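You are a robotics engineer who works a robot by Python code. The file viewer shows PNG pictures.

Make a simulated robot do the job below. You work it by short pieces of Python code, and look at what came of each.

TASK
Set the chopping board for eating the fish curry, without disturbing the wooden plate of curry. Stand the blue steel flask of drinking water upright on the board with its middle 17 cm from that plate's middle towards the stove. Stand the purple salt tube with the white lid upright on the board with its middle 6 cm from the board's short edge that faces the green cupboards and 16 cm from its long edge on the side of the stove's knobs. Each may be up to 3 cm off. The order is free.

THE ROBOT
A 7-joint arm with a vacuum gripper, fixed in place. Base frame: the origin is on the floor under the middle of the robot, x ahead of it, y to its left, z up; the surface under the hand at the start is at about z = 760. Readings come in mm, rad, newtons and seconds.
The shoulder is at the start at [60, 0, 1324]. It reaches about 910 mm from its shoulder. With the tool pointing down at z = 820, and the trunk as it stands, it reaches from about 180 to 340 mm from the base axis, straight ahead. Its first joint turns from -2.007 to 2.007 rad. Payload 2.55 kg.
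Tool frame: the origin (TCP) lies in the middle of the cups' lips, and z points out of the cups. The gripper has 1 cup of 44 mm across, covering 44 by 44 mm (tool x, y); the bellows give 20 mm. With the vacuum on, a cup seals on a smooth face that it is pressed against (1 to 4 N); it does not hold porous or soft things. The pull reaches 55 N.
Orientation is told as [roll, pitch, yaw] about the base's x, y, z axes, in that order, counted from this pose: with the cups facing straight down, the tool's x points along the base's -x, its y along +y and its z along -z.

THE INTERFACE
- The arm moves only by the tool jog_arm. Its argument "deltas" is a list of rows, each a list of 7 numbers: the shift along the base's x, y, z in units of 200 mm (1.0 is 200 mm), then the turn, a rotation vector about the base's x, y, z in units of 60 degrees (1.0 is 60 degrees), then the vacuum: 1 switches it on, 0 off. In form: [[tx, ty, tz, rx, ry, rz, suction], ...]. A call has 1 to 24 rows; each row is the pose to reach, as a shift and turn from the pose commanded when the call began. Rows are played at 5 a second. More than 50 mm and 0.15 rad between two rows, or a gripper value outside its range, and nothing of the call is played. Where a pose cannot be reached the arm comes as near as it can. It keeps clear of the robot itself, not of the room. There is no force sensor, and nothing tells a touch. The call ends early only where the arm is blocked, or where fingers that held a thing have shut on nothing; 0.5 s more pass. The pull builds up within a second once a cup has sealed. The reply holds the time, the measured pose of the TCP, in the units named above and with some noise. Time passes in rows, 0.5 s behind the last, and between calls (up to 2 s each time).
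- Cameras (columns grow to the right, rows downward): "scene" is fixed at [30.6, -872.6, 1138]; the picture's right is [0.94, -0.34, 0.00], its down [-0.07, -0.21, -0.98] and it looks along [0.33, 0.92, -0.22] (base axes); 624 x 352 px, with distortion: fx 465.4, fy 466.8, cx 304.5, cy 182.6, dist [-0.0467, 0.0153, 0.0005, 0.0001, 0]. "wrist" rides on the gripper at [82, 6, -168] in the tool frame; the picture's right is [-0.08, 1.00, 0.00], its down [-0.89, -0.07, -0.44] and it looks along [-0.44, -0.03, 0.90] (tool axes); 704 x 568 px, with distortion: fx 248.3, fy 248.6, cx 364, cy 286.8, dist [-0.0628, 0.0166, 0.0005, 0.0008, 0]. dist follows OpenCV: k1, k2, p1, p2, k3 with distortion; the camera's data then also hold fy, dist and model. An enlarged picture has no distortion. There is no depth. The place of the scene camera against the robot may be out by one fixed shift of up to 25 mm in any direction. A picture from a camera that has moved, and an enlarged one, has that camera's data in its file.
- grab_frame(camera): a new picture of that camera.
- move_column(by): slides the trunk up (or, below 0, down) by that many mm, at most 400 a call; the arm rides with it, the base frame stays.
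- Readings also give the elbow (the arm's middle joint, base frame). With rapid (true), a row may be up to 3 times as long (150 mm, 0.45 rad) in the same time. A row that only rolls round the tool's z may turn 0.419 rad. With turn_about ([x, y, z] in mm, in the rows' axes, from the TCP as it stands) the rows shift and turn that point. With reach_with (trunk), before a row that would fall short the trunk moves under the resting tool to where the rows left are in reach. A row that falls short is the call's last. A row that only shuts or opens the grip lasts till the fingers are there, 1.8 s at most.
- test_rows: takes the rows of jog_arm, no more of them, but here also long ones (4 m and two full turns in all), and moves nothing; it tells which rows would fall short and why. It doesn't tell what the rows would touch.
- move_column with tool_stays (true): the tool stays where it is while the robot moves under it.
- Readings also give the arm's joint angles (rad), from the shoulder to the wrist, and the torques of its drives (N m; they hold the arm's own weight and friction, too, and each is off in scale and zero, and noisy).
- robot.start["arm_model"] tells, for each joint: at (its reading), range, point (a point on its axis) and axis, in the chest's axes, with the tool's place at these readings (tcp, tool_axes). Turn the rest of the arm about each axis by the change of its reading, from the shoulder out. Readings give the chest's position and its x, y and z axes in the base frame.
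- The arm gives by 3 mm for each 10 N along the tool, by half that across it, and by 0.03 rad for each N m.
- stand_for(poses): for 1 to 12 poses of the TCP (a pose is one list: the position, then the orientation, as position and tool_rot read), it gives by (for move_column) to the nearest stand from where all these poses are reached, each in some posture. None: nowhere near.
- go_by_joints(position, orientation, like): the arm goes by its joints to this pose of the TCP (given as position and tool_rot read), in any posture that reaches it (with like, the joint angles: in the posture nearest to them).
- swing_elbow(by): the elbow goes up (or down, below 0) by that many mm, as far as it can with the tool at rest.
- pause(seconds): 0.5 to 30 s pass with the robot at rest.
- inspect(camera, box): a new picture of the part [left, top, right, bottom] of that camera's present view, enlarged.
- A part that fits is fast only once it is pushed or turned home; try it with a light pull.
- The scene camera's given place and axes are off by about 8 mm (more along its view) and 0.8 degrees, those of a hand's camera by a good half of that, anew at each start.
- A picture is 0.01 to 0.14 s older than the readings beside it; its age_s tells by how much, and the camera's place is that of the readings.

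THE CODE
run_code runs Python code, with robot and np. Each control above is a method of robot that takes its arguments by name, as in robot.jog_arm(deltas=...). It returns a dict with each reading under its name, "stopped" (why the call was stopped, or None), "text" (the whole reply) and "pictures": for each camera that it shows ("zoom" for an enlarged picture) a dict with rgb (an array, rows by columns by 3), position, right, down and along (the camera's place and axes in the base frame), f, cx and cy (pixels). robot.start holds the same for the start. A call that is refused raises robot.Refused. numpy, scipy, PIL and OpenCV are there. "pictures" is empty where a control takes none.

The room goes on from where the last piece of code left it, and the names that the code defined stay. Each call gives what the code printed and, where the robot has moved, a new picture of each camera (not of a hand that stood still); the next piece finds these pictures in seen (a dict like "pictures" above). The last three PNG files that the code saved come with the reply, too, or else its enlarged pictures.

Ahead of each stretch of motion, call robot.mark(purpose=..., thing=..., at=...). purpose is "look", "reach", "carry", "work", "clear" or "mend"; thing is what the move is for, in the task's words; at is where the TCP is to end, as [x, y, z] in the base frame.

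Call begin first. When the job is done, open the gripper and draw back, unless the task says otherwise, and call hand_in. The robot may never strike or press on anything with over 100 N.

Request:
begin()

```text
The code runs in /workdir/runs/start0.
clock: 0.0
position: [459.3, 154.2, 1045.0]
tool_rot: [-0.002, 0.0, -0.002]
joint angles: [-0.365, 0.351, 0.543, 1.564, 0.002, 0.684, 0.365]
joint torques: [-0.17, -11.05, -11.46, -4.32, 0.03, 0.05, -0.07]
elbow: [244.1, 68.8, 1541.4]
trunk travel left (down, up): [-876.0, 114.0]
chest position: [1.7, 1.8, 1323.4]
chest axes: [[1.0, -0.0002, -0.0008], [0.0002, 1.0, -0.0017], [0.0008, 0.0017, 1.0]]
at 0 s; pictures: scene, wrist
```

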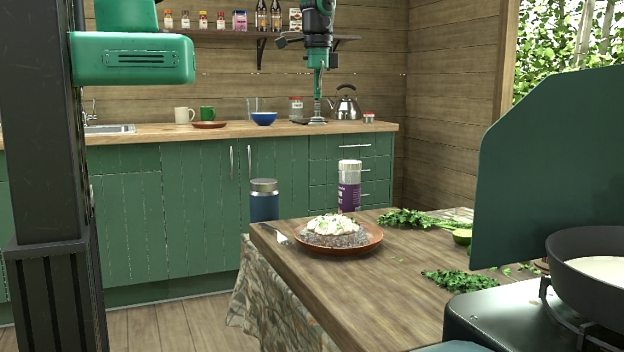

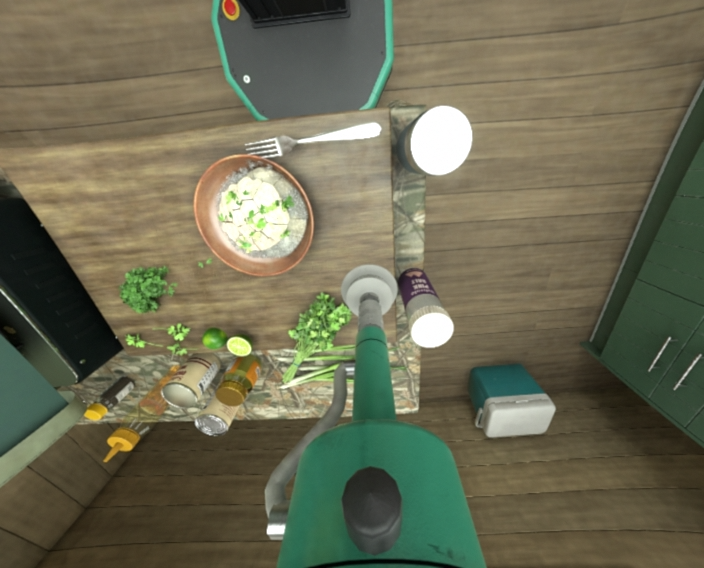

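```python
import pprint
s=robot.start
for k,v in s.items():
    if k!='pictures': print(k, v)
for c,p in s['pictures'].items():
    print(c,{k:(v if k!='rgb' else v.shape) for k,v in p.items()})
r=robot.inspect(camera='scene',box=[220,140,420,270])
z=r['pictures']['zoom']; print({k:(v if k!='rgb' else v.shape) for k,v in z.items()})
Z1=z
r=robot.inspect(camera='scene',box=[360,170,624,352]); Z2=r['pictures']['zoom']
r=robot.inspect(camera='wrist',box=[330,80,530,420]); Z3=r['pictures']['zoom']
```

```text
stopped None
text clock: 0.0
position: [459.3, 154.2, 1045.0]
tool_rot: [-0.002, 0.0, -0.002]
joint angles: [-0.365, 0.351, 0.543, 1.564, 0.002, 0.684, 0.365]
joint torques: [-0.17, -11.05, -11.46, -4.32, 0.03, 0.05, -0.07]
elbow: [244.1, 68.8, 1541.4]
trunk travel left (down, up): [-876.0, 114.0]
chest position: [1.7, 1.8, 1323.4]
chest axes: [[1.0, -0.0002, -0.0008], [0.0002, 1.0, -0.0017], [0.0008, 0.0017, 1.0]]
clock 0.0
position [459.3, 154.2, 1045.0]
tool_rot [-0.002, 0.0, -0.002]
joint angles [-0.365, 0.351, 0.543, 1.564, 0.002, 0.684, 0.365]
joint torques [-0.17, -11.05, -11.46, -4.32, 0.03, 0.05, -0.07]
elbow [244.1, 68.8, 1541.4]
trunk travel left (down, up) [-876.0, 114.0]
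chest position [1.7, 1.8, 1323.4]
chest axes [[1.0, -0.0002, -0.0008], [0.0002, 1.0, -0.0017], [0.0008, 0.0017, 1.0]]
arm_model {'at': [-0.36547, 0.35064, 0.54262, 1.56416, 0.00105, 0.68399, 0.36477], 'range': [[-1.95477, 1.95477], [-0.31416, 2.70526], [-0.45379, 1.65806], [0.03491, 2.56563], [-2.86234, 2.86234], [-2.00713, 0.95993], [-3.00197, 3.00197]], 'point': [[59.0, -2.1, -99.7], [58.9, -2.2, 0.3], [109.1, 16.8, 147.7], [244.1, 68.3, 218.4], [329.8, 101.2, 162.7], [456.9, 150.0, -3.8], [456.9, 150.2, -73.8]], 'axis': [[0.0008, 0.0017, -1.0], [-0.3573, 0.934, 0.0013], [-0.3573, 0.934, 0.0013], [-0.3573, 0.934, 0.0013], [0.591, 0.2272, -0.774], [-0.3566, 0.9343, 0.0019], [0.0009, 0.0024, -1.0]], 'slides': [False, False, False, False, False, False, False], 'tcp': [457.1, 150.7, -276.8], 'tool_axes': [[-1.0, 0.0002, -0.0009], [0.0002, 1.0, 0.0024], [0.0009, 0.0024, -1.0]]}
scene {'position': array([  30.6, -872.6, 1138. ]), 'right': array([ 0.9405, -0.3399,  0.    ]), 'down': array([-0.0747, -0.2068, -0.9755]), 'along': array([ 0.3315,  0.9175, -0.2199]), 'f': 465.4, 'cx': 304.5, 'cy': 182.6, 'fy': 466.8, 'dist': array([-0.0467,  0.0153,  0.0005,  0.0001,  0.    ]), 'model': 'radial', 'age_s': 0.023, 'rgb': (352, 624, 3)}
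wrist {'position': array([ 376.2,  160.4, 1214.2]), 'right': array([ 7.72e-02,  9.97e-01, -8.00e-04]), 'down': array([ 0.8926, -0.0687,  0.4455]), 'along': array([ 0.4442, -0.0351, -0.8953]), 'f': 248.3, 'cx': 364.0, 'cy': 286.8, 'fy': 248.6, 'dist': array([-0.0628,  0.0166,  0.0005,  0.0008,  0.    ]), 'model': 'radial', 'age_s': 0.038, 'rgb': (568, 704, 3)}
{'position': array([  30.6, -872.6, 1138. ]), 'right': array([ 0.9405, -0.3399,  0.    ]), 'down': array([-0.0747, -0.2068, -0.9755]), 'along': array([ 0.3315,  0.9175, -0.2199]), 'f': 1252.9, 'cx': 269.9, 'cy': 114.7, 'age_s': 0.023, 'rgb': (350, 624, 3)}
at 0 s; pictures: 002_zoom.png, 003_zoom.png, 004_zoom.png
```

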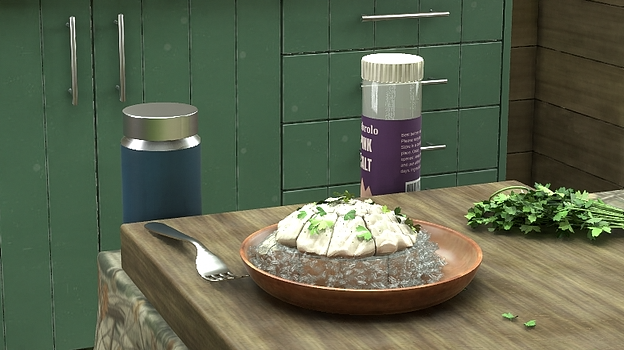

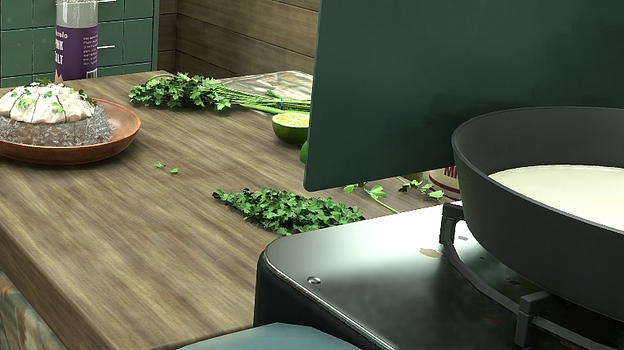

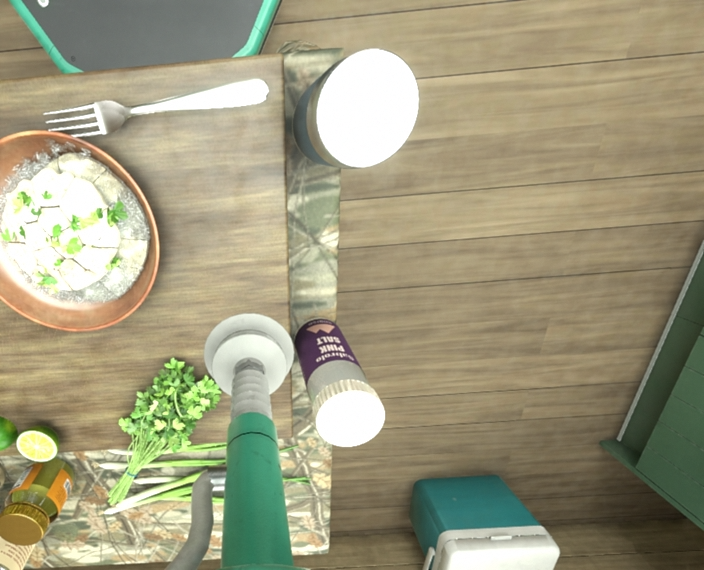

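```python
import cv2
from PIL import Image
def ray(p,u,v):
    fx=p['f']; fy=p.get('fy',fx)
    if 'dist' in p and p['dist'] is not None:
        K=np.array([[fx,0,p['cx']],[0,fy,p['cy']],[0,0,1.]])
        x,y=cv2.undistortPointsIter(np.array([[[u,v]]],float),K,np.array(p['dist'],float),None,None,(3,100,1e-9))[0,0]
    else:
        x=(u-p['cx'])/fx; y=(v-p['cy'])/fy
    d=x*np.array(p['right'])+y*np.array(p['down'])+np.array(p['along'])
    return np.array(p['position'],float), d/np.linalg.norm(d)
def onz(p,u,v,z):
    o,d=ray(p,u,v); return o+d*(z-o[2])/d[2]
def proj(p,X):
    X=np.atleast_2d(X)-np.array(p['position'])
    x=X@p['right']/(X@p['along']); y=X@p['down']/(X@p['along'])
    if 'dist' in p and p['dist'] is not None:
        k1,k2,p1,p2,k3=p['dist']; r2=x*x+y*y; k=1+k1*r2+k2*r2**2+k3*r2**3
        x,y=x*k+2*p1*x*y+p2*(r2+2*x*x), y*k+p1*(r2+2*y*y)+2*p2*x*y
    return np.stack([p['f']*x+p['cx'],p.get('fy',p['f'])*y+p['cy']],-1)
def tri(*rays):
    A=np.zeros((3,3));b=np.zeros(3)
    for o,d in rays:
        M=np.eye(3)-np.outer(d,d);A+=M;b+=M@o
    X=np.linalg.solve(A,b)
    return X,[float(np.linalg.norm(np.cross(X-o,d))) for o,d in rays]
def zoom(cam,box):
    z=robot.inspect(camera=cam,box=box)['pictures']['zoom']; print(cam,box,z['f'],z['cx'],z['cy'],z['rgb'].shape); return z
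np.set_printoptions(precision=1,suppress=True)
W0=s['pictures']['wrist']; S0=s['pictures']['scene']
Z4=zoom('wrist',[0,120,330,420])
Z5=zoom('wrist',[180,90,440,300])
Z6=zoom('scene',[400,230,624,352])
```

```text
wrist [0, 120, 330, 420] 447.5 701.7 317.7 (570, 704, 3)
wrist [180, 90, 440, 300] 637.2 501.1 534.8 (570, 704, 3)
scene [400, 230, 624, 352] 1256.2 -258.5 -121.9 (350, 624, 3)
at 0 s; pictures: 005_zoom.png, 006_zoom.png, 007_zoom.png
```

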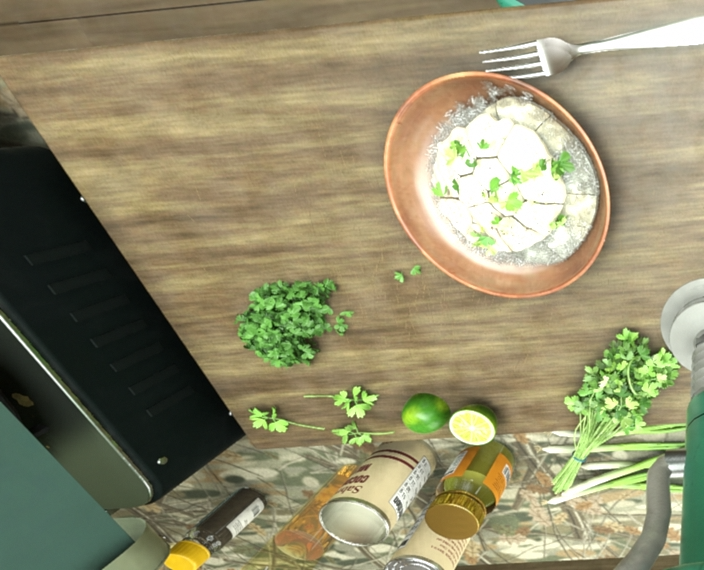

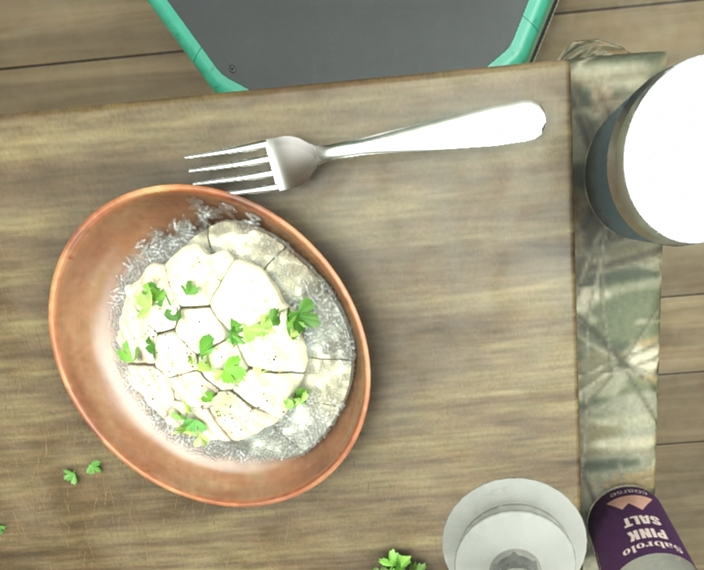

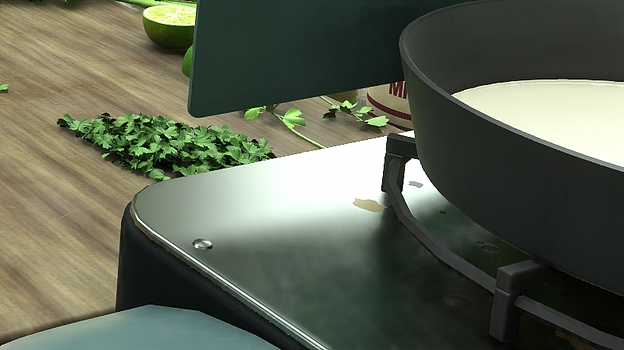

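```python
print('corner',tri(ray(Z5,568,61),ray(Z1,122,225)))
print('fork end',tri(ray(Z5,546,118),ray(Z1,146,225)))
print('lime',tri(ray(Z4,473,426),ray(Z2,294,120)))
print('leaf1',tri(ray(Z4,399,276),ray(Z1,530,324)))
print('leaf2',tri(ray(Z4,416,270),ray(Z1,510,316)))
print('flask top',tri(ray(Z3,367,108),ray(Z1,160,110)))
print('salt top',tri(ray(Z3,350,417),ray(Z1,392,58)))
Z7=zoom('scene',[235,165,295,230])
Z8=zoom('scene',[320,150,380,220])
Z9=zoom('wrist',[380,90,490,190])
```

```text
corner (array([289.3, 206.6, 783.1]), [12.915764998561087, 12.9157649985611])
fork end (array([312.1, 194. , 784.9]), [16.049536545025713, 16.049536545025738])
lime (array([ 672.6, -110.8,  824.1]), [9.269884869096865, 9.269884869096982])
leaf1 (array([ 502.5, -144.5,  798.7]), [10.908553852651618, 10.908553852651488])
leaf2 (array([ 497.5, -125.8,  798.4]), [11.175318471285067, 11.17531847128487])
flask top (array([342.1, 258.5, 877.2]), [13.737981217209262, 13.73798121720914])
salt top (array([576.7, 242.7, 925.6]), [14.73037386287816, 14.730373862878059])
scene [235, 165, 295, 230] 2509.2 525.0 94.9 (350, 624, 3)
scene [320, 150, 380, 220] 2331.3 83.7 163.0 (350, 624, 3)
wrist [380, 90, 490, 190] 1305.7 -36.9 1083.3 (570, 704, 3)
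at 0 s; pictures: 008_zoom.png, 009_zoom.png, 010_zoom.png
```

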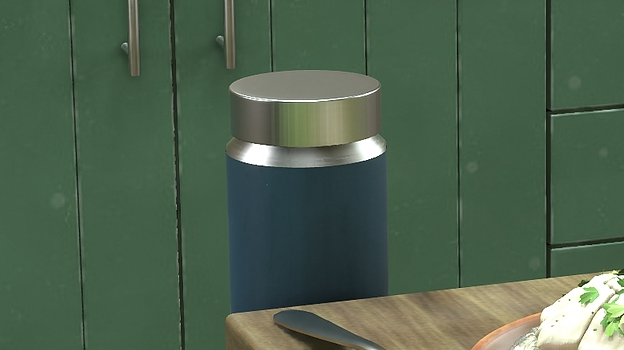

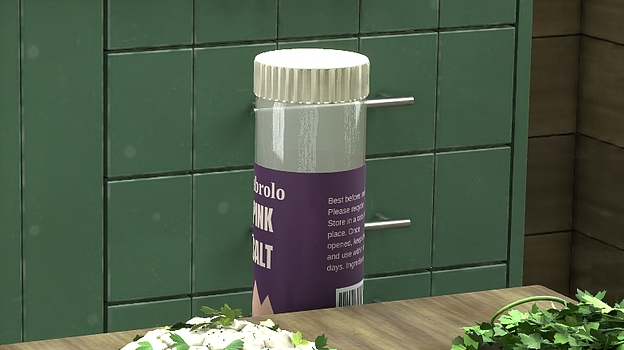

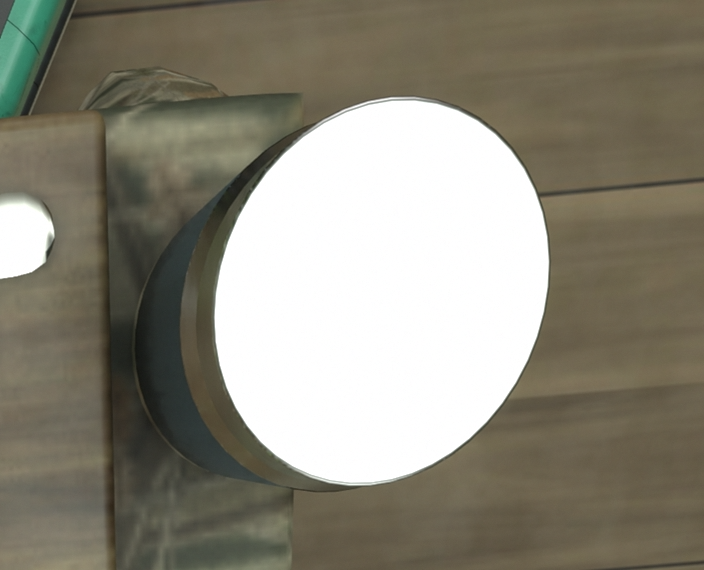

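```python
print(proj(S0,s['position']),proj(W0,s['position']))
Z10=zoom('scene',[270,55,370,135]); print(proj(Z10,s['position']))
Z11=zoom('wrist',[325,250,465,365]); print(proj(Z11,s['position']))
Z12=zoom('scene',[230,195,400,290])
```

```text
[[327.3 117.8]] [[364.5 285.8]]
scene [270, 55, 370, 135] 2030.9 243.8 557.4 (350, 624, 3)
[[343.4 274.9]]
wrist [325, 250, 465, 365] 1214.4 197.4 181.7 (570, 704, 3)
[[199.8 176.7]]
scene [230, 195, 400, 290] 1701.5 273.3 -44.2 (350, 624, 3)
at 0 s; pictures: 011_zoom.png, 012_zoom.png, 013_zoom.png
```

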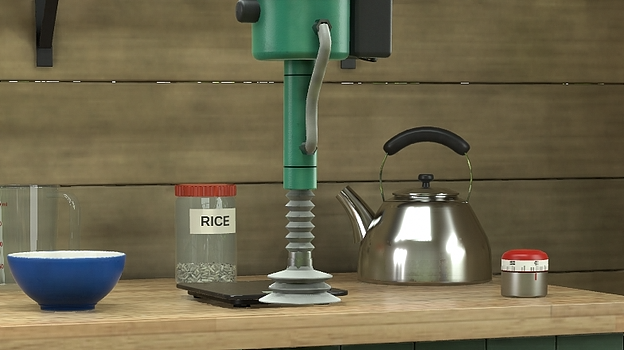

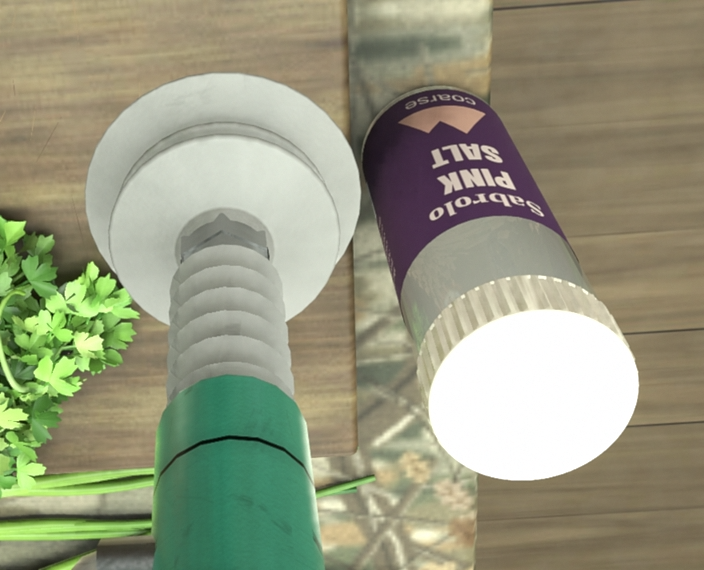

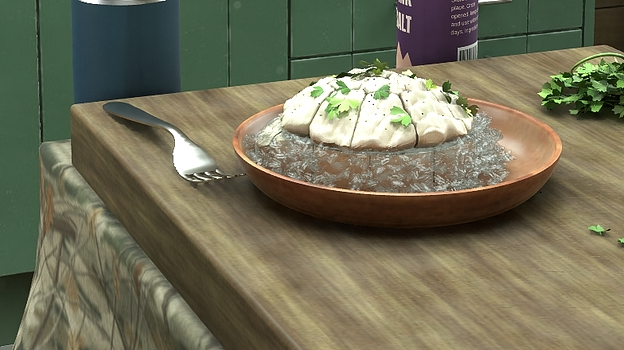

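```python
Z13=zoom('wrist',[0,130,140,290])
Z14=zoom('wrist',[60,240,280,400])
Z15=zoom('scene',[370,195,480,275])
```

```text
wrist [0, 130, 140, 290] 830.2 1301.8 558.9 (570, 704, 3)
wrist [60, 240, 280, 400] 729.9 953.1 181.6 (570, 704, 3)
scene [370, 195, 480, 275] 2026.6 -215.8 -54.1 (350, 624, 3)
at 0 s; pictures: 014_zoom.png, 015_zoom.png, 016_zoom.png
```

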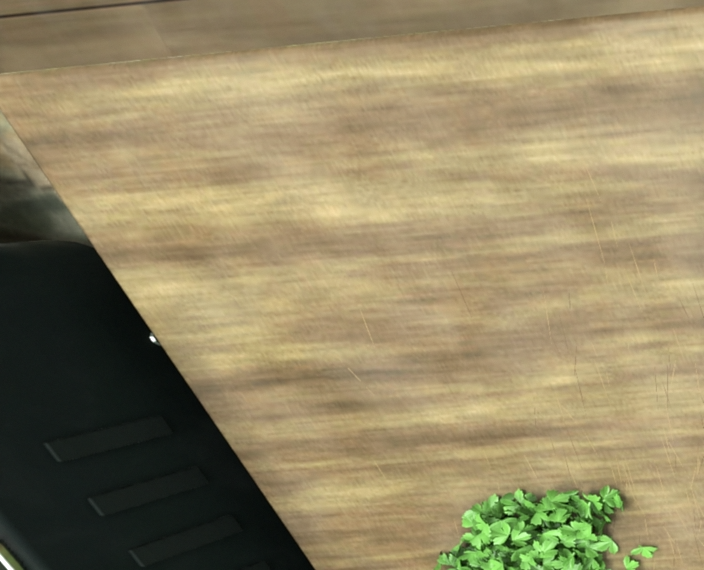

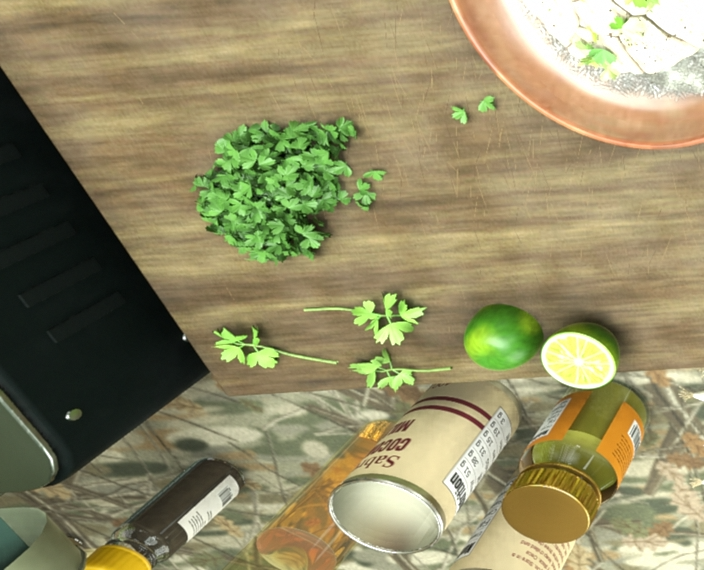

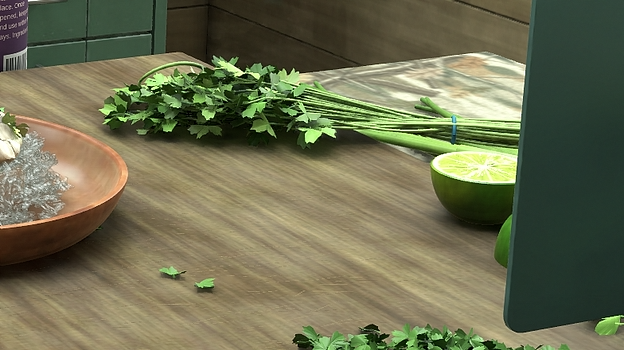

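```python
Z16=zoom('scene',[300,250,500,352])
Z17=zoom('wrist',[0,180,200,480])
Z18=zoom('scene',[240,205,320,255])
```

```text
scene [300, 250, 500, 352] 1433.8 13.8 -192.0 (350, 624, 3)
wrist [0, 180, 200, 480] 443.8 695.9 202.9 (570, 704, 3)
scene [240, 205, 320, 255] 3259.8 483.7 -156.3 (350, 624, 3)
at 0 s; pictures: 017_zoom.png, 018_zoom.png, 019_zoom.png
```

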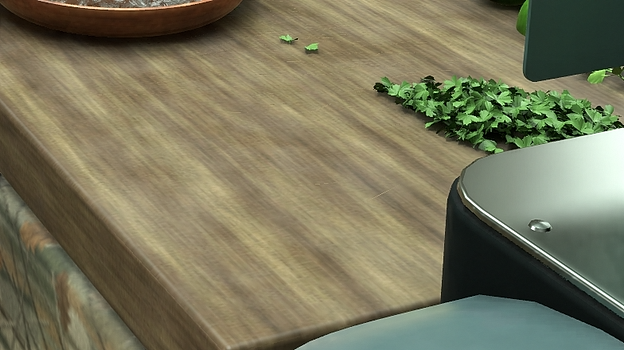

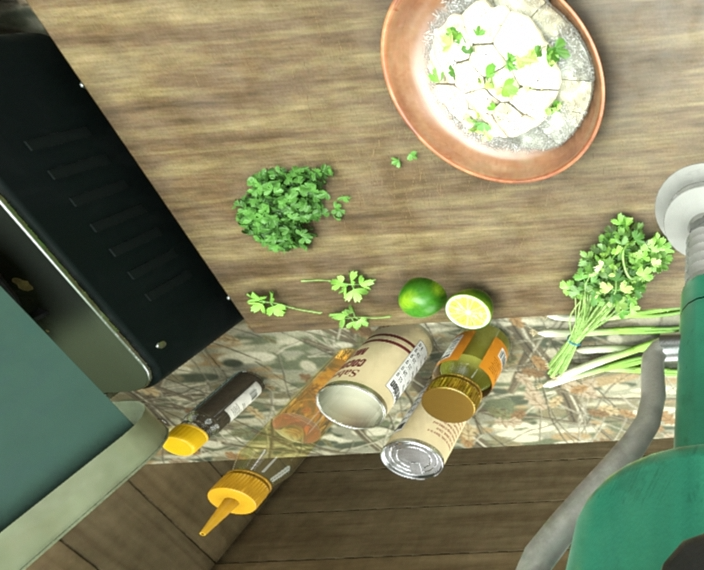

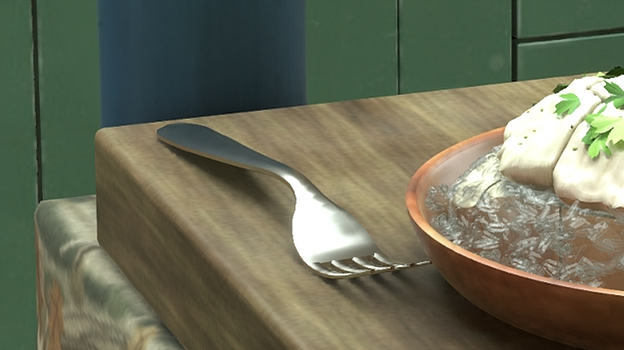

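```python
from scipy.spatial.transform import Rotation as Rot
from scipy.optimize import least_squares
R0=np.diag([-1.,1,-1])
def toolR(rpy): return Rot.from_euler('xyz',rpy).as_matrix()@R0
for z in (W0,Z3,Z4,Z5,Z9,Z11,Z13,Z14,Z17): z['cam']='w'; z['Rt']=toolR(s['tool_rot'])
for z in (S0,Z1,Z2,Z6,Z7,Z8,Z10,Z12,Z15,Z16,Z18): z['cam']='s'
def corr(p,P):
    q=dict(p)
    if p['cam']=='s': dt=P['st']; dR=Rot.from_rotvec(P['sr']*1e-3).as_matrix()
    else: dt=p['Rt']@P['wt']; dR=Rot.from_rotvec(p['Rt']@P['wr']*1e-3).as_matrix()
    q['position']=p['position']+dt
    for k in('right','down','along'): q[k]=dR@p[k]
    return q
def whitecont(z,seed,th=245,n=24):
    m=(z['rgb'].min(2)>th).astype(np.uint8); m=cv2.morphologyEx(m,cv2.MORPH_OPEN,np.ones((9,9),np.uint8))
    _,l=cv2.connectedComponents(m); m=(l==l[seed[1],seed[0]]).astype(np.uint8)
    c=max(cv2.findContours(m,cv2.RETR_EXTERNAL,cv2.CHAIN_APPROX_NONE)[0],key=len)[:,0]
    return c[np.linspace(0,len(c)-1,n,endpoint=False).astype(int)].astype(float)
fl9=whitecont(Z9,(380,290)); sa11=whitecont(Z11,(530,395),th=250); print(sa11.T)
pts={ # name: [(pic,u,v)]
'leaf1':[(Z14,459,115),(Z15,205,284)],'leaf2':[(Z14,487,104),(Z15,172,272)],
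'lime':[(Z14,580,360),(Z15,486,167)],'band':[(Z4,577,459),(Z15,454,126)],
'forkend':[(Z5,546,119),(Z18,172,126)],'tine':[(Z5,185,158),(Z18,354,276)],
'tab1':[(Z3,329,553),(Z15,488,52)],'tab2':[(Z9,302,93),(Z18,37,202)]}
bobs=[('A',Z9,104,112),('A',Z18,95,129),('B',Z11,357,453),('B',Z15,181,52),('C',Z16,226,351),('C',Z13,-23,76),('D',Z14,222,394)]
circ={'flask':[(Z9,fl9),(Z7,np.array([(231,87),(379,86),(305,70),(305,101),(260,74),(350,74),(260,98),(350,98)],float))],
'salt':[(Z11,sa11),(Z8,np.array([(256,58),(368,58),(312,48.5),(312,68)],float))],
'plate':[(Z5,np.array([(50,305),(172,184),(371,362),(250,505),(90,214),(300,236),(105,448),(335,466)],float)),(Z12,np.array([(233,141),(562,146),(400,196),(280,104),(480,100),(300,183),(500,185)],float))]}
cups=[(Z11,np.array(s['position']),np.array([(86,195),(361,195),(222,73),(120,113),(322,110)],float))]
cupc=[(Z10,np.array(s['position']),300,300)]
P0={'st':np.zeros(3),'sr':np.zeros(3),'wt':np.zeros(3),'wr':np.zeros(3),'board':np.array([290,205,800,0,400,600.]),
'flask':np.array([342,258,890,36.]),'salt':np.array([577,243,935,26.]),'plate':np.array([410,-40,830,100.])}
for k,o in pts.items(): P0[k]=tri(*[ray(*a) for a in o])[0]
def bcorner(b,k):
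    ex=np.array([np.cos(b[3]*1e-3),np.sin(b[3]*1e-3),0]); ey=np.array([ex[1],-ex[0],0])
    return b[:3]+{'A':0*ex,'B':b[4]*ex,'C':b[5]*ey,'D':b[4]*ex+b[5]*ey}[k]
def rres(q,X,u,v,sig):
    o,d=ray(q,u,v); e=(X-o)-d*((X-o)@d); return list(e/sig)
TH=np.linspace(0,2*np.pi,721)
def cres(q,c,uv,sig):
    C=np.stack([c[0]+c[3]*np.cos(TH),c[1]+c[3]*np.sin(TH),c[2]+0*TH],1); pr=proj(q,C)
    out=[]; sc=((c[:3]-q['position'])@q['along'])/q['f']
    for w in uv:
        i=np.argmin(((pr[:-1]-w)**2).sum(1)); t=pr[i+1]-pr[i-1 if i else -2]; t/=np.linalg.norm(t); e=w-pr[i]
        out.append((t[0]*e[1]-t[1]*e[0])*sc/sig)
    return out
def solve(P0,verbose=True):
    keys=list(P0); sz=np.cumsum([0]+[len(P0[k]) for k in keys])
    un=lambda x:{k:x[sz[i]:sz[i+1]] for i,k in enumerate(keys)}
    def f(x,show=False):
        P=un(x); r=list(P['st']/14)+list(P['sr']/10)+list(P['wt']/3.5)+list(P['wr']/6)
        def add(n,e):
            r.extend(e)
            if show: print(n,round(float(np.sqrt(np.mean(np.square(e)))),2),end='; ')
        for k,o in pts.items():
            for p,u,v in o: add(k,rres(corr(p,P),P[k],u,v,2.5 if k[:3] in('tab','ban','for') else 1.2))
        for k,p,u,v in bobs: add(k,rres(corr(p,P),bcorner(P['board'],k),u,v,1.5))
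        for k,o in circ.items():
            for p,uv in o: add(k,cres(corr(p,P),P[k],uv,0.5*np.sqrt(len(uv)/4)))
        for p,X,uv in cups: add('cup',cres(corr(p,P),np.r_[X,22],uv,0.8))
        for p,X,u,v in cupc: add('cupc',rres(corr(p,P),X,u,v,1.0))
        return np.array(r)
    x0=np.concatenate([P0[k] for k in keys]).astype(float)
    def jac(x):
        f0=f(x); return np.stack([(f(x+0.05*e)-f0)/0.05 for e in np.eye(len(x))],1)
    o=least_squares(f,x0,jac=jac,max_nfev=25)
    sd=un(np.sqrt(np.diag(np.linalg.inv(o.jac.T@o.jac)))); P=un(o.x)
    if verbose:
        f(o.x,True); print()
        for k in keys: print(k,P[k],'+-',sd[k])
    return P
P=solve(P0)
```

```text
[[529. 507. 485. 463. 444. 433. 431. 435. 449. 470. 493. 515. 537. 559.
  581. 604. 623. 634. 637. 633. 618. 597. 575. 553.]
 [312. 317. 327. 341. 363. 386. 408. 430. 452. 467. 476. 479. 478. 473.
  464. 449. 428. 406. 384. 362. 339. 323. 315. 312.]]
leaf1 0.14; leaf1 0.14; leaf2 0.06; leaf2 0.06; lime 0.43; lime 0.43; band 0.29; band 0.29; forkend 0.16; forkend 0.16; tine 1.21; tine 1.21; tab1 0.04; tab1 0.04; tab2 0.01; tab2 0.01; A 0.07; A 0.2; B 0.16; B 0.23; C 0.44; C 0.21; D 0.14; flask 0.06; flask 0.47; salt 0.11; salt 0.46; plate 1.34; plate 0.52; cup 0.19; cupc 0.24; 
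st [13.6 14.5 -0.4] +- [ 6.5 10.3  3.2]
sr [ 11.4  -0.4 -15.1] +- [2.7 3.  5. ]
wt [ 6. -3. -3.] +- [1.  0.8 1.9]
wr [ 2.8 -0.  -2.8] +- [2.8 3.2 4.8]
board [299.6 197.2 807.5   3.1 407.4 607.5] +- [1.9 1.7 2.9 5.  4.3 6.3]
flask [351.9 245.4 898.3  34.4] +- [1.2 1.3 2.  0.4]
salt [586.8 236.5 933.7  29.4] +- [1.8 1.3 1.7 0.4]
plate [434.3 -20.6 834.4  92.8] +- [1.3 1.9 2.5 0.9]
leaf1 [ 505.9 -149.5  810.9] +- [2.1 3.3 2.9]
leaf2 [ 500.7 -130.9  810.2] +- [2.  3.2 2.9]
lime [ 677.3 -118.6  832.9] +- [3.1 3.2 2.8]
band [741.7 -18.9 818.7] +- [4.3 3.2 3.6]
forkend [323.7 183.9 809.2] +- [2.3 2.7 3.9]
tine [326.3 -11.1 819.7] +- [1.8 2.3 2.9]
tab1 [998.2 261.5 762.6] +- [7.3 4.3 4.5]
tab2 [291.5 257.4 763.1] +- [2.5 3.1 4.3]
at 0 s; pictures: none, as the robot has not moved
```

```python
def topview(p,P,z,x0=230,x1=800,y0=-560,y1=330,sc=1.2):
    q=corr(p,P); ys=np.arange(y0,y1,1/sc); xs=np.arange(x0,x1,1/sc); Y,X=np.meshgrid(ys,xs)
    uv=proj(q,np.stack([X.ravel(),Y.ravel(),np.full(X.size,z)],1)).reshape(X.shape+(2,)).astype(np.float32)
    im=cv2.remap(np.ascontiguousarray(p['rgb']),uv[...,0],uv[...,1],cv2.INTER_CUBIC)
    return im,(lambda x,y:(int((y-y0)*sc),int((x-x0)*sc))),sc
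im,px,sc=topview(W0,P,P['board'][2])
for (x,y,r_) in [(442,-190,37),(460,137.5,29)]: cv2.circle(im,px(x,y),int(r_*sc),(255,0,0),1)
for k in 'ABCD': c=bcorner(P['board'],k); cv2.circle(im,px(*c[:2]),3,(0,0,255),-1)
Image.fromarray(im).save('top.png')
def overlay(p,P,cs,name):
    im=np.ascontiguousarray(p['rgb']).copy(); q=corr(p,P)
    for c in cs:
        pr=proj(q,np.stack([c[0]+c[3]*np.cos(TH),c[1]+c[3]*np.sin(TH),c[2]+0*TH],1))
        for u,v in pr[::8]: cv2.circle(im,(int(round(u)),int(round(v))),1,(255,0,255),-1)
    Image.fromarray(im).save(name)
overlay(Z5,P,[P['plate'],P['flask'],np.r_[P['flask'][:2],761,37],np.r_[P['salt'][:2],761,28]],'o1.png')
overlay(Z1,P,[P['plate'],P['flask'],P['salt']],'o2.png')
poses=[[352,245,888,0,0,0],[352,245,1050,0,0,0],[442,-190,1050,0,0,0],[442,-190,930,0,0,0],[587,236,922,0,0,0],[587,236,1020,0,0,0],[460,137,968,0,0,0],[460,137,1060,0,0,0]]
print(robot.stand_for(poses=poses)['text'])
for p_ in poses: print(p_,robot.stand_for(poses=[p_])['text'])
```

```text
by: None
[352, 245, 888, 0, 0, 0] by: 0.0
[352, 245, 1050, 0, 0, 0] by: 0.0
[442, -190, 1050, 0, 0, 0] by: 0.0
[442, -190, 930, 0, 0, 0] by: 0.0
[587, 236, 922, 0, 0, 0] by: 0.0
[587, 236, 1020, 0, 0, 0] by: 100.0
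[460, 137, 968, 0, 0, 0] by: 0.0
[460, 137, 1060, 0, 0, 0] by: 0.0
at 0 s; pictures: scene, wrist, top.png, o1.png, o2.png
```

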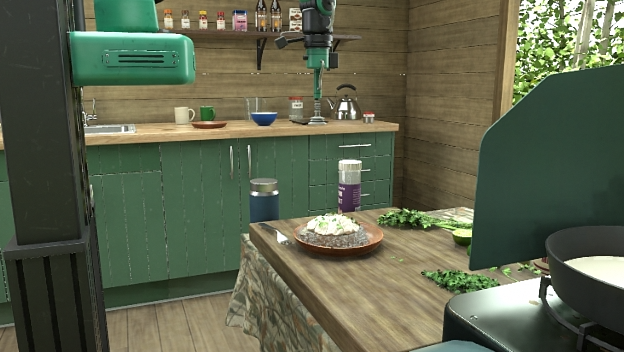

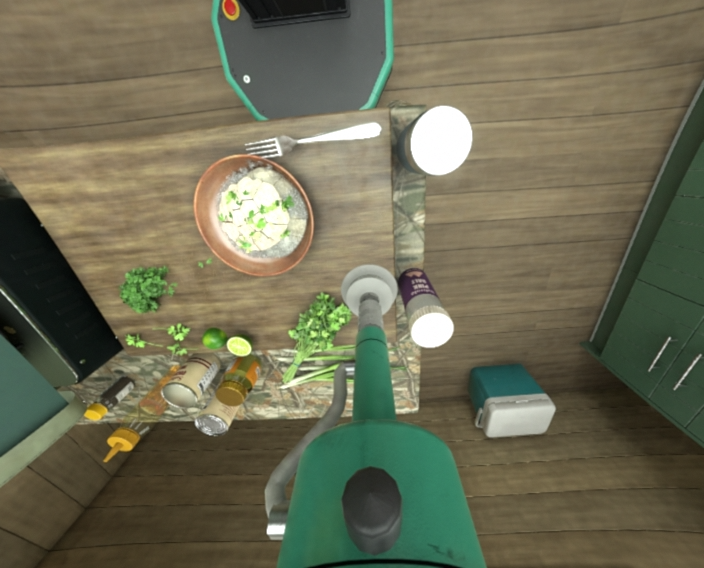

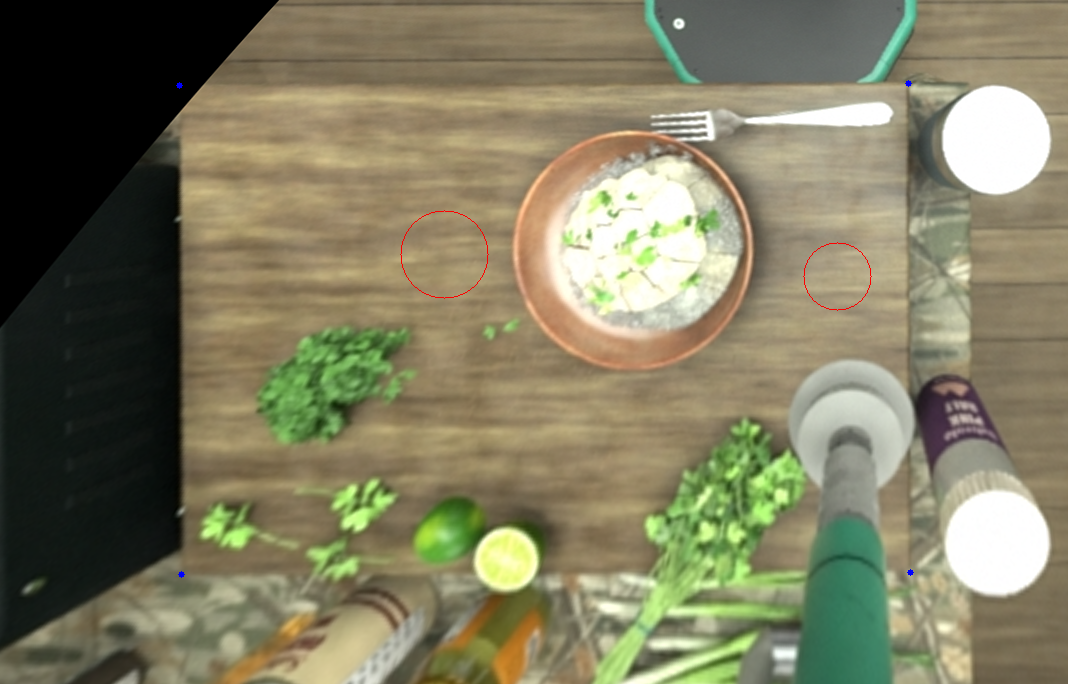

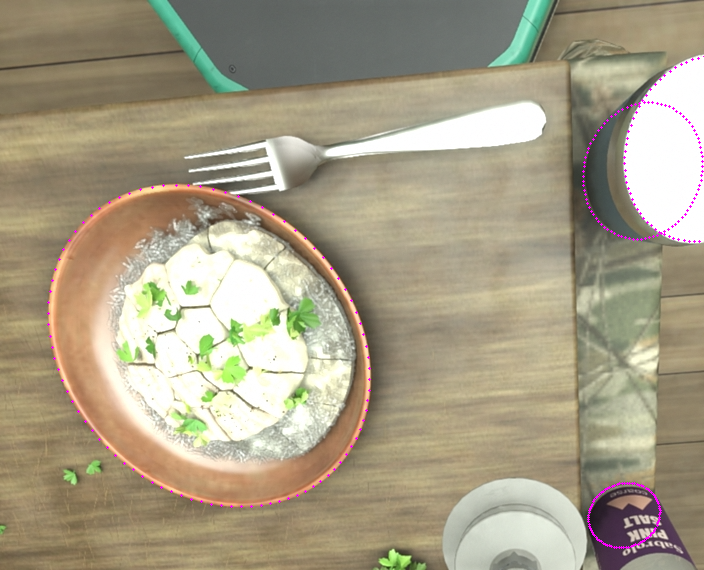

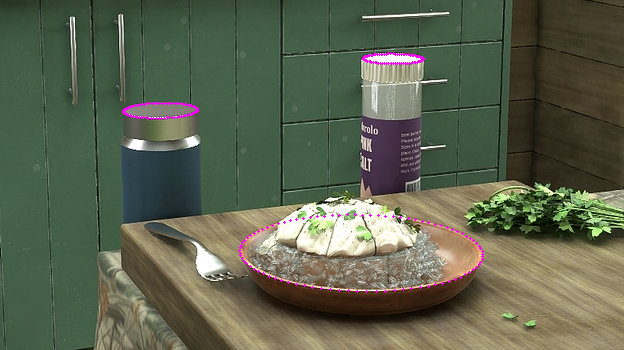

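```python
cmd=np.array(s['position'],float)
def rows(path,suc,base=None):
    base=cmd if base is None else base
    if np.isscalar(suc): suc=[suc]*len(path)
    return [list((np.array(p,float)-base)/200)+[0,0,0,int(k)] for p,k in zip(path,suc)]
wp=[[352,245,960],[352,245,886],[352,245,1000],[370,100,1050],[442,-190,1040],[442,-190,930],[442,-190,1010],[587,236,985],[587,236,922],[587,236,1000],[460,137,1010],[460,137,966],[460,137,1080]]
print(robot.test_rows(deltas=rows(wp,0))['text'])
for sub in ([0,1,2,3,4,5,6],[7,8,9,10,11,12],list(range(1,13))):
    print(sub,robot.stand_for(poses=[wp[i]+[0,0,0] for i in sub])['text'])
```

```text
every row is in reach
[0, 1, 2, 3, 4, 5, 6] by: 0.0
[7, 8, 9, 10, 11, 12] by: 0.0
[1, 2, 3, 4, 5, 6, 7, 8, 9, 10, 11, 12] by: 0.0
at 0 s; pictures: scene, wrist
```

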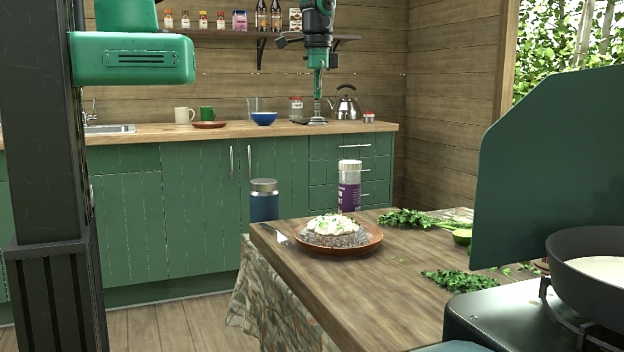

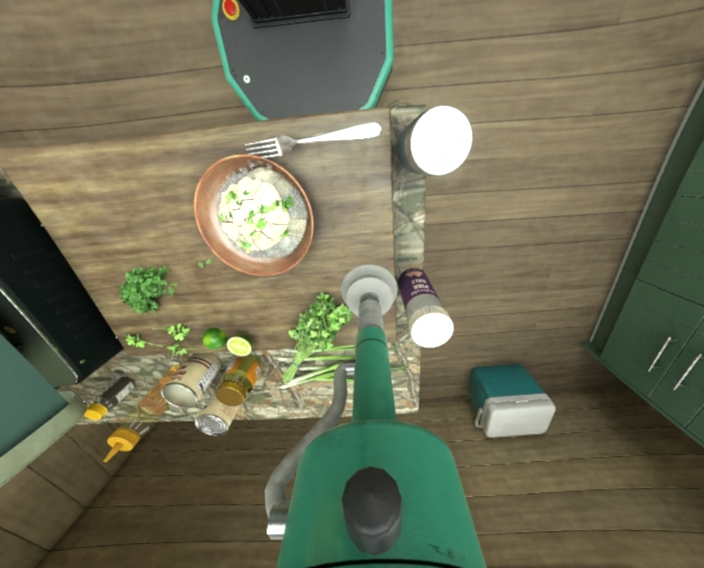

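```python
from scipy.interpolate import BSpline
def curve(ctrl,n):
    c=np.array(ctrl,float); k=min(3,len(c)-1); t=np.r_[[0]*k,np.linspace(0,1,len(c)-k+1),[1]*k]
    X=BSpline(t,c,k)(np.linspace(0,1,600)); L=np.r_[0,np.cumsum(np.linalg.norm(np.diff(X,axis=0),axis=1))]
    u=np.arange(1,n+1)/n; sv=(1-np.cos(np.pi*u))/2*L[-1]
    return np.stack([np.interp(sv,L,X[:,i]) for i in range(3)],1)
def go(path,suc,**kw):
    global cmd
    r=robot.jog_arm(deltas=rows(path,suc),**kw); cmd=np.array(path[-1],float)
    print(r['text']); print('stopped',r['stopped'],'cmd',cmd); return r
robot.mark(purpose='reach',thing='blue steel flask',at=[352,245,890])
r=go(curve([cmd,[390,213,1020],[352,245,975],[352,245,922]],10),0)
r1=r
def wz(box,r):
    z=zoom('wrist',box); z['cam']='w'; z['Rt']=toolR(r['tool_rot']); return z
def sz(box):
    z=zoom('scene',box); z['cam']='s'; return z
A1=sz([230,145,300,215]); A2=wz([290,190,450,340],r); A3=wz([60,170,450,520],r)
```

```text
clock: 3.1
position: [351.2, 244.6, 924.3]
tool_rot: [-0.002, 0.002, -0.002]
joint angles: [-0.695, 0.51, 0.705, 1.578, 0.002, 0.349, 0.695]
joint torques: [0.18, -11.35, -10.06, -2.95, 0.04, 0.16, -0.03]
elbow: [241.4, 150.7, 1481.1]
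joints allow a turn about the tool's z of: [2.269, -3.665]
trunk travel left (down, up): [-876.0, 114.0]
chest position: [1.7, 3.3, 1324.2]
chest axes: [[1.0, 0.0, -0.0005], [0.0, 1.0, -0.0022], [0.0005, 0.0022, 1.0]]
stopped None cmd [352. 245. 922.]
scene [230, 145, 300, 215] 2334.2 510.4 188.1 (350, 624, 3)
wrist [290, 190, 450, 340] 930.7 329.2 368.5 (570, 704, 3)
wrist [60, 170, 450, 520] 382.3 532.4 191.7 (570, 704, 3)
at 3 s; pictures: scene, wrist, 036_zoom.png, 037_zoom.png, 038_zoom.png
```

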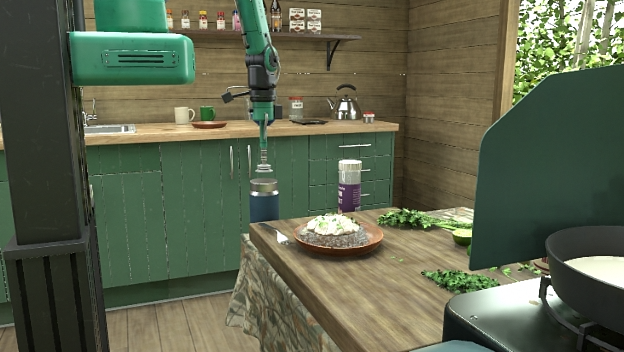

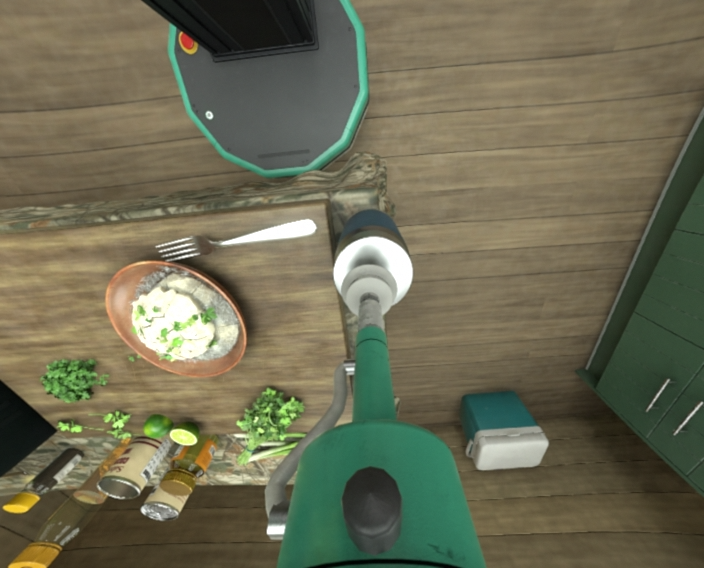

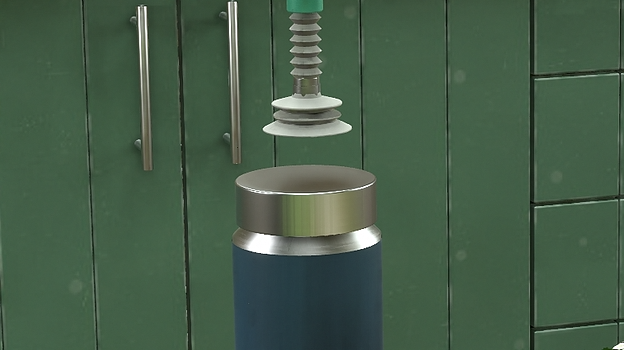

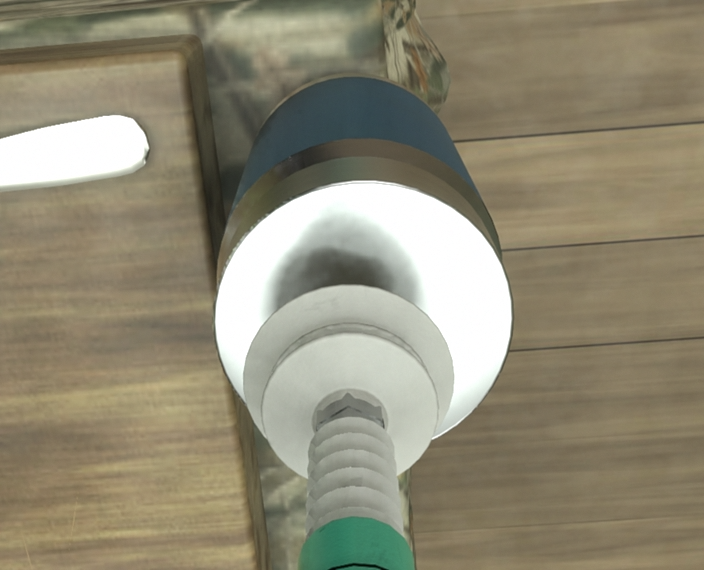

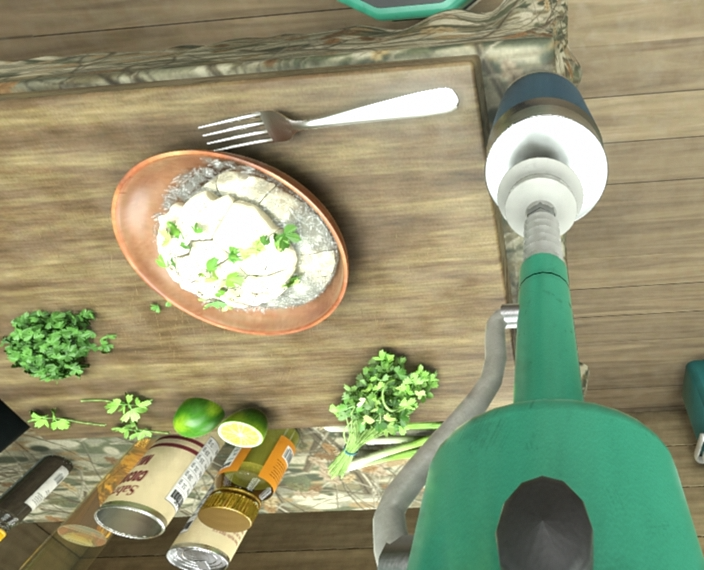

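```python
circ['flask'].append((A2,np.array([(216,318),(513,315),(365,181),(255,222),(470,220),(240,393),(470,414)],float)))
circ['flask'].append((A1,np.array([(236,180),(375,178),(305,165),(305,194)],float)))
cupc.append((A1,np.array(r1['position']),307,129))
pts['leaf1'].append((A3,155,308)); pts['lime'].append((A3,241,434)); pts['forkend'].append((A2,149,146)); pts['band'].append((A3,348,453))
del pts['tine']; P.pop('tine')
bobs.append(('A',A2,190,43))
circ['plate'][0]=(Z5,np.array([(50,305),(172,184),(371,362),(250,505)],float))
circ['plate'].append((A3,np.array([(111,209),(185,150),(349,268),(272,335)],float)))
P=solve(P)
overlay(A2,P,[P['flask'],np.r_[P['flask'][:2],761,37],np.r_[r1['position'],22]],'o1.png')
```

```text
leaf1 0.39; leaf1 0.38; leaf1 0.16; leaf2 0.28; leaf2 0.28; lime 0.2; lime 0.5; lime 0.32; band 0.26; band 0.45; band 0.21; forkend 0.07; forkend 0.35; forkend 0.28; tab1 0.01; tab1 0.01; tab2 0.01; tab2 0.01; A 0.32; A 0.36; B 0.06; B 0.38; C 0.2; C 0.54; D 0.39; A 1.0; flask 0.17; flask 0.57; flask 0.58; flask 0.32; salt 0.09; salt 0.44; plate 0.53; plate 0.54; plate 0.86; cup 0.75; cupc 0.39; cupc 1.56; 
st [ -1.2 -13.1   3. ] +- [3.4 2.8 3. ]
sr [ 12.4   1.6 -18.8] +- [2.4 2.6 3. ]
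wt [ 7.8 -3.9 -9.1] +- [0.7 0.7 0.8]
wr [-2.1  0.1 -4.1] +- [2.  2.2 2.6]
board [294.9 200.6 800.1   3.  420.8 624.5] +- [1.  1.1 1.3 2.8 1.6 2.2]
flask [349.4 248.8 895.2  35.6] +- [0.6 0.5 0.8 0.2]
salt [592.  240.  930.9  30.3] +- [0.9 0.9 1.  0.2]
plate [434.3 -23.1 828.2  95.7] +- [1.  0.8 0.9 0.3]
leaf1 [ 508.1 -156.3  803.8] +- [1.5 1.5 1.4]
leaf2 [ 502.5 -137.4  803.4] +- [1.6 1.6 1.5]
lime [ 684.4 -125.2  825.9] +- [1.7 1.5 1.5]
band [751.1 -22.9 812.2] +- [2.7 2.1 2.3]
forkend [320.9 185.6 803.8] +- [1.6 1.8 2.6]
tab1 [1018.4  267.5  752.9] +- [4.8 3.6 3.4]
tab2 [287.3 261.7 756.1] +- [1.9 2.8 3.1]
at 3 s; pictures: o1.png
```

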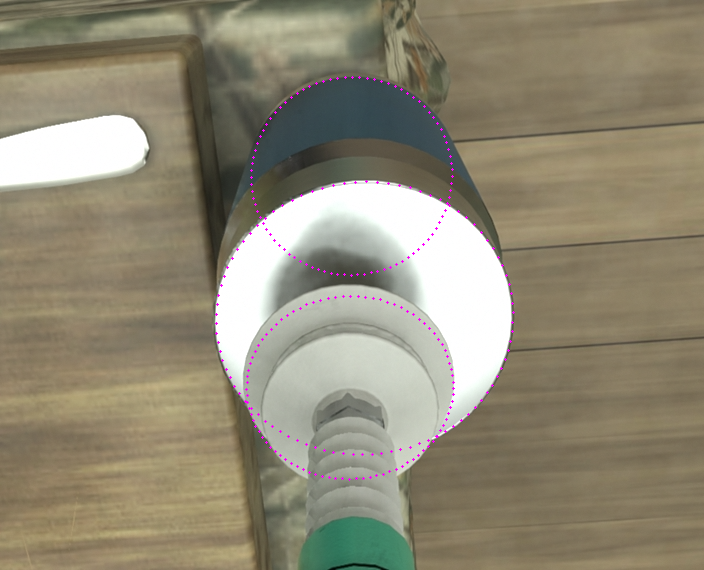

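```python
def camR(p): return np.stack([p['right'],p['down'],p['along']],1)
Rtc=toolR(s['tool_rot']).T@camR(W0); ttc=toolR(s['tool_rot']).T@(W0['position']-np.array(s['position']))
print(ttc)
def tcp_of(p):
    Rt=camR(p)@Rtc.T; return p['position']-Rt@ttc, Rot.from_matrix(Rt@R0.T).as_euler('xyz')*1e3
for p in (W0,Z3,Z11,Z14,r1['pictures'].get('wrist',A2),A2,A3,seen['wrist']): print(p['position'],tcp_of(p))
g=robot.grab_frame(camera='wrist'); print(g['text']); print(tcp_of(g['pictures']['wrist']))
```

```text
[  83.1    5.7 -169.2]
[ 376.2  160.4 1214.2] (array([ 459.3,  154.2, 1045. ]), array([-2.,  0., -2.]))
[ 376.2  160.4 1214.2] (array([ 459.3,  154.2, 1045. ]), array([-2.,  0., -2.]))
[ 376.2  160.4 1214.2] (array([ 459.3,  154.2, 1045. ]), array([-2.,  0., -2.]))
[ 376.2  160.4 1214.2] (array([ 459.3,  154.2, 1045. ]), array([-2.,  0., -2.]))
[ 266.3  250.7 1090.7] (array([349.2, 244.5, 921.4]), array([-2. ,  1.1, -2.5]))
[ 266.3  250.7 1090.7] (array([349.2, 244.5, 921.4]), array([-2. ,  1.1, -2.5]))
[ 266.3  250.7 1090.7] (array([349.2, 244.5, 921.4]), array([-2. ,  1.1, -2.5]))
[ 266.3  250.7 1090.7] (array([349.2, 244.5, 921.4]), array([-2. ,  1.1, -2.5]))
taken
(array([349.2, 244.5, 921.4]), array([-2. ,  1.1, -2.5]))
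at 3 s; pictures: none, as the robot has not moved
```

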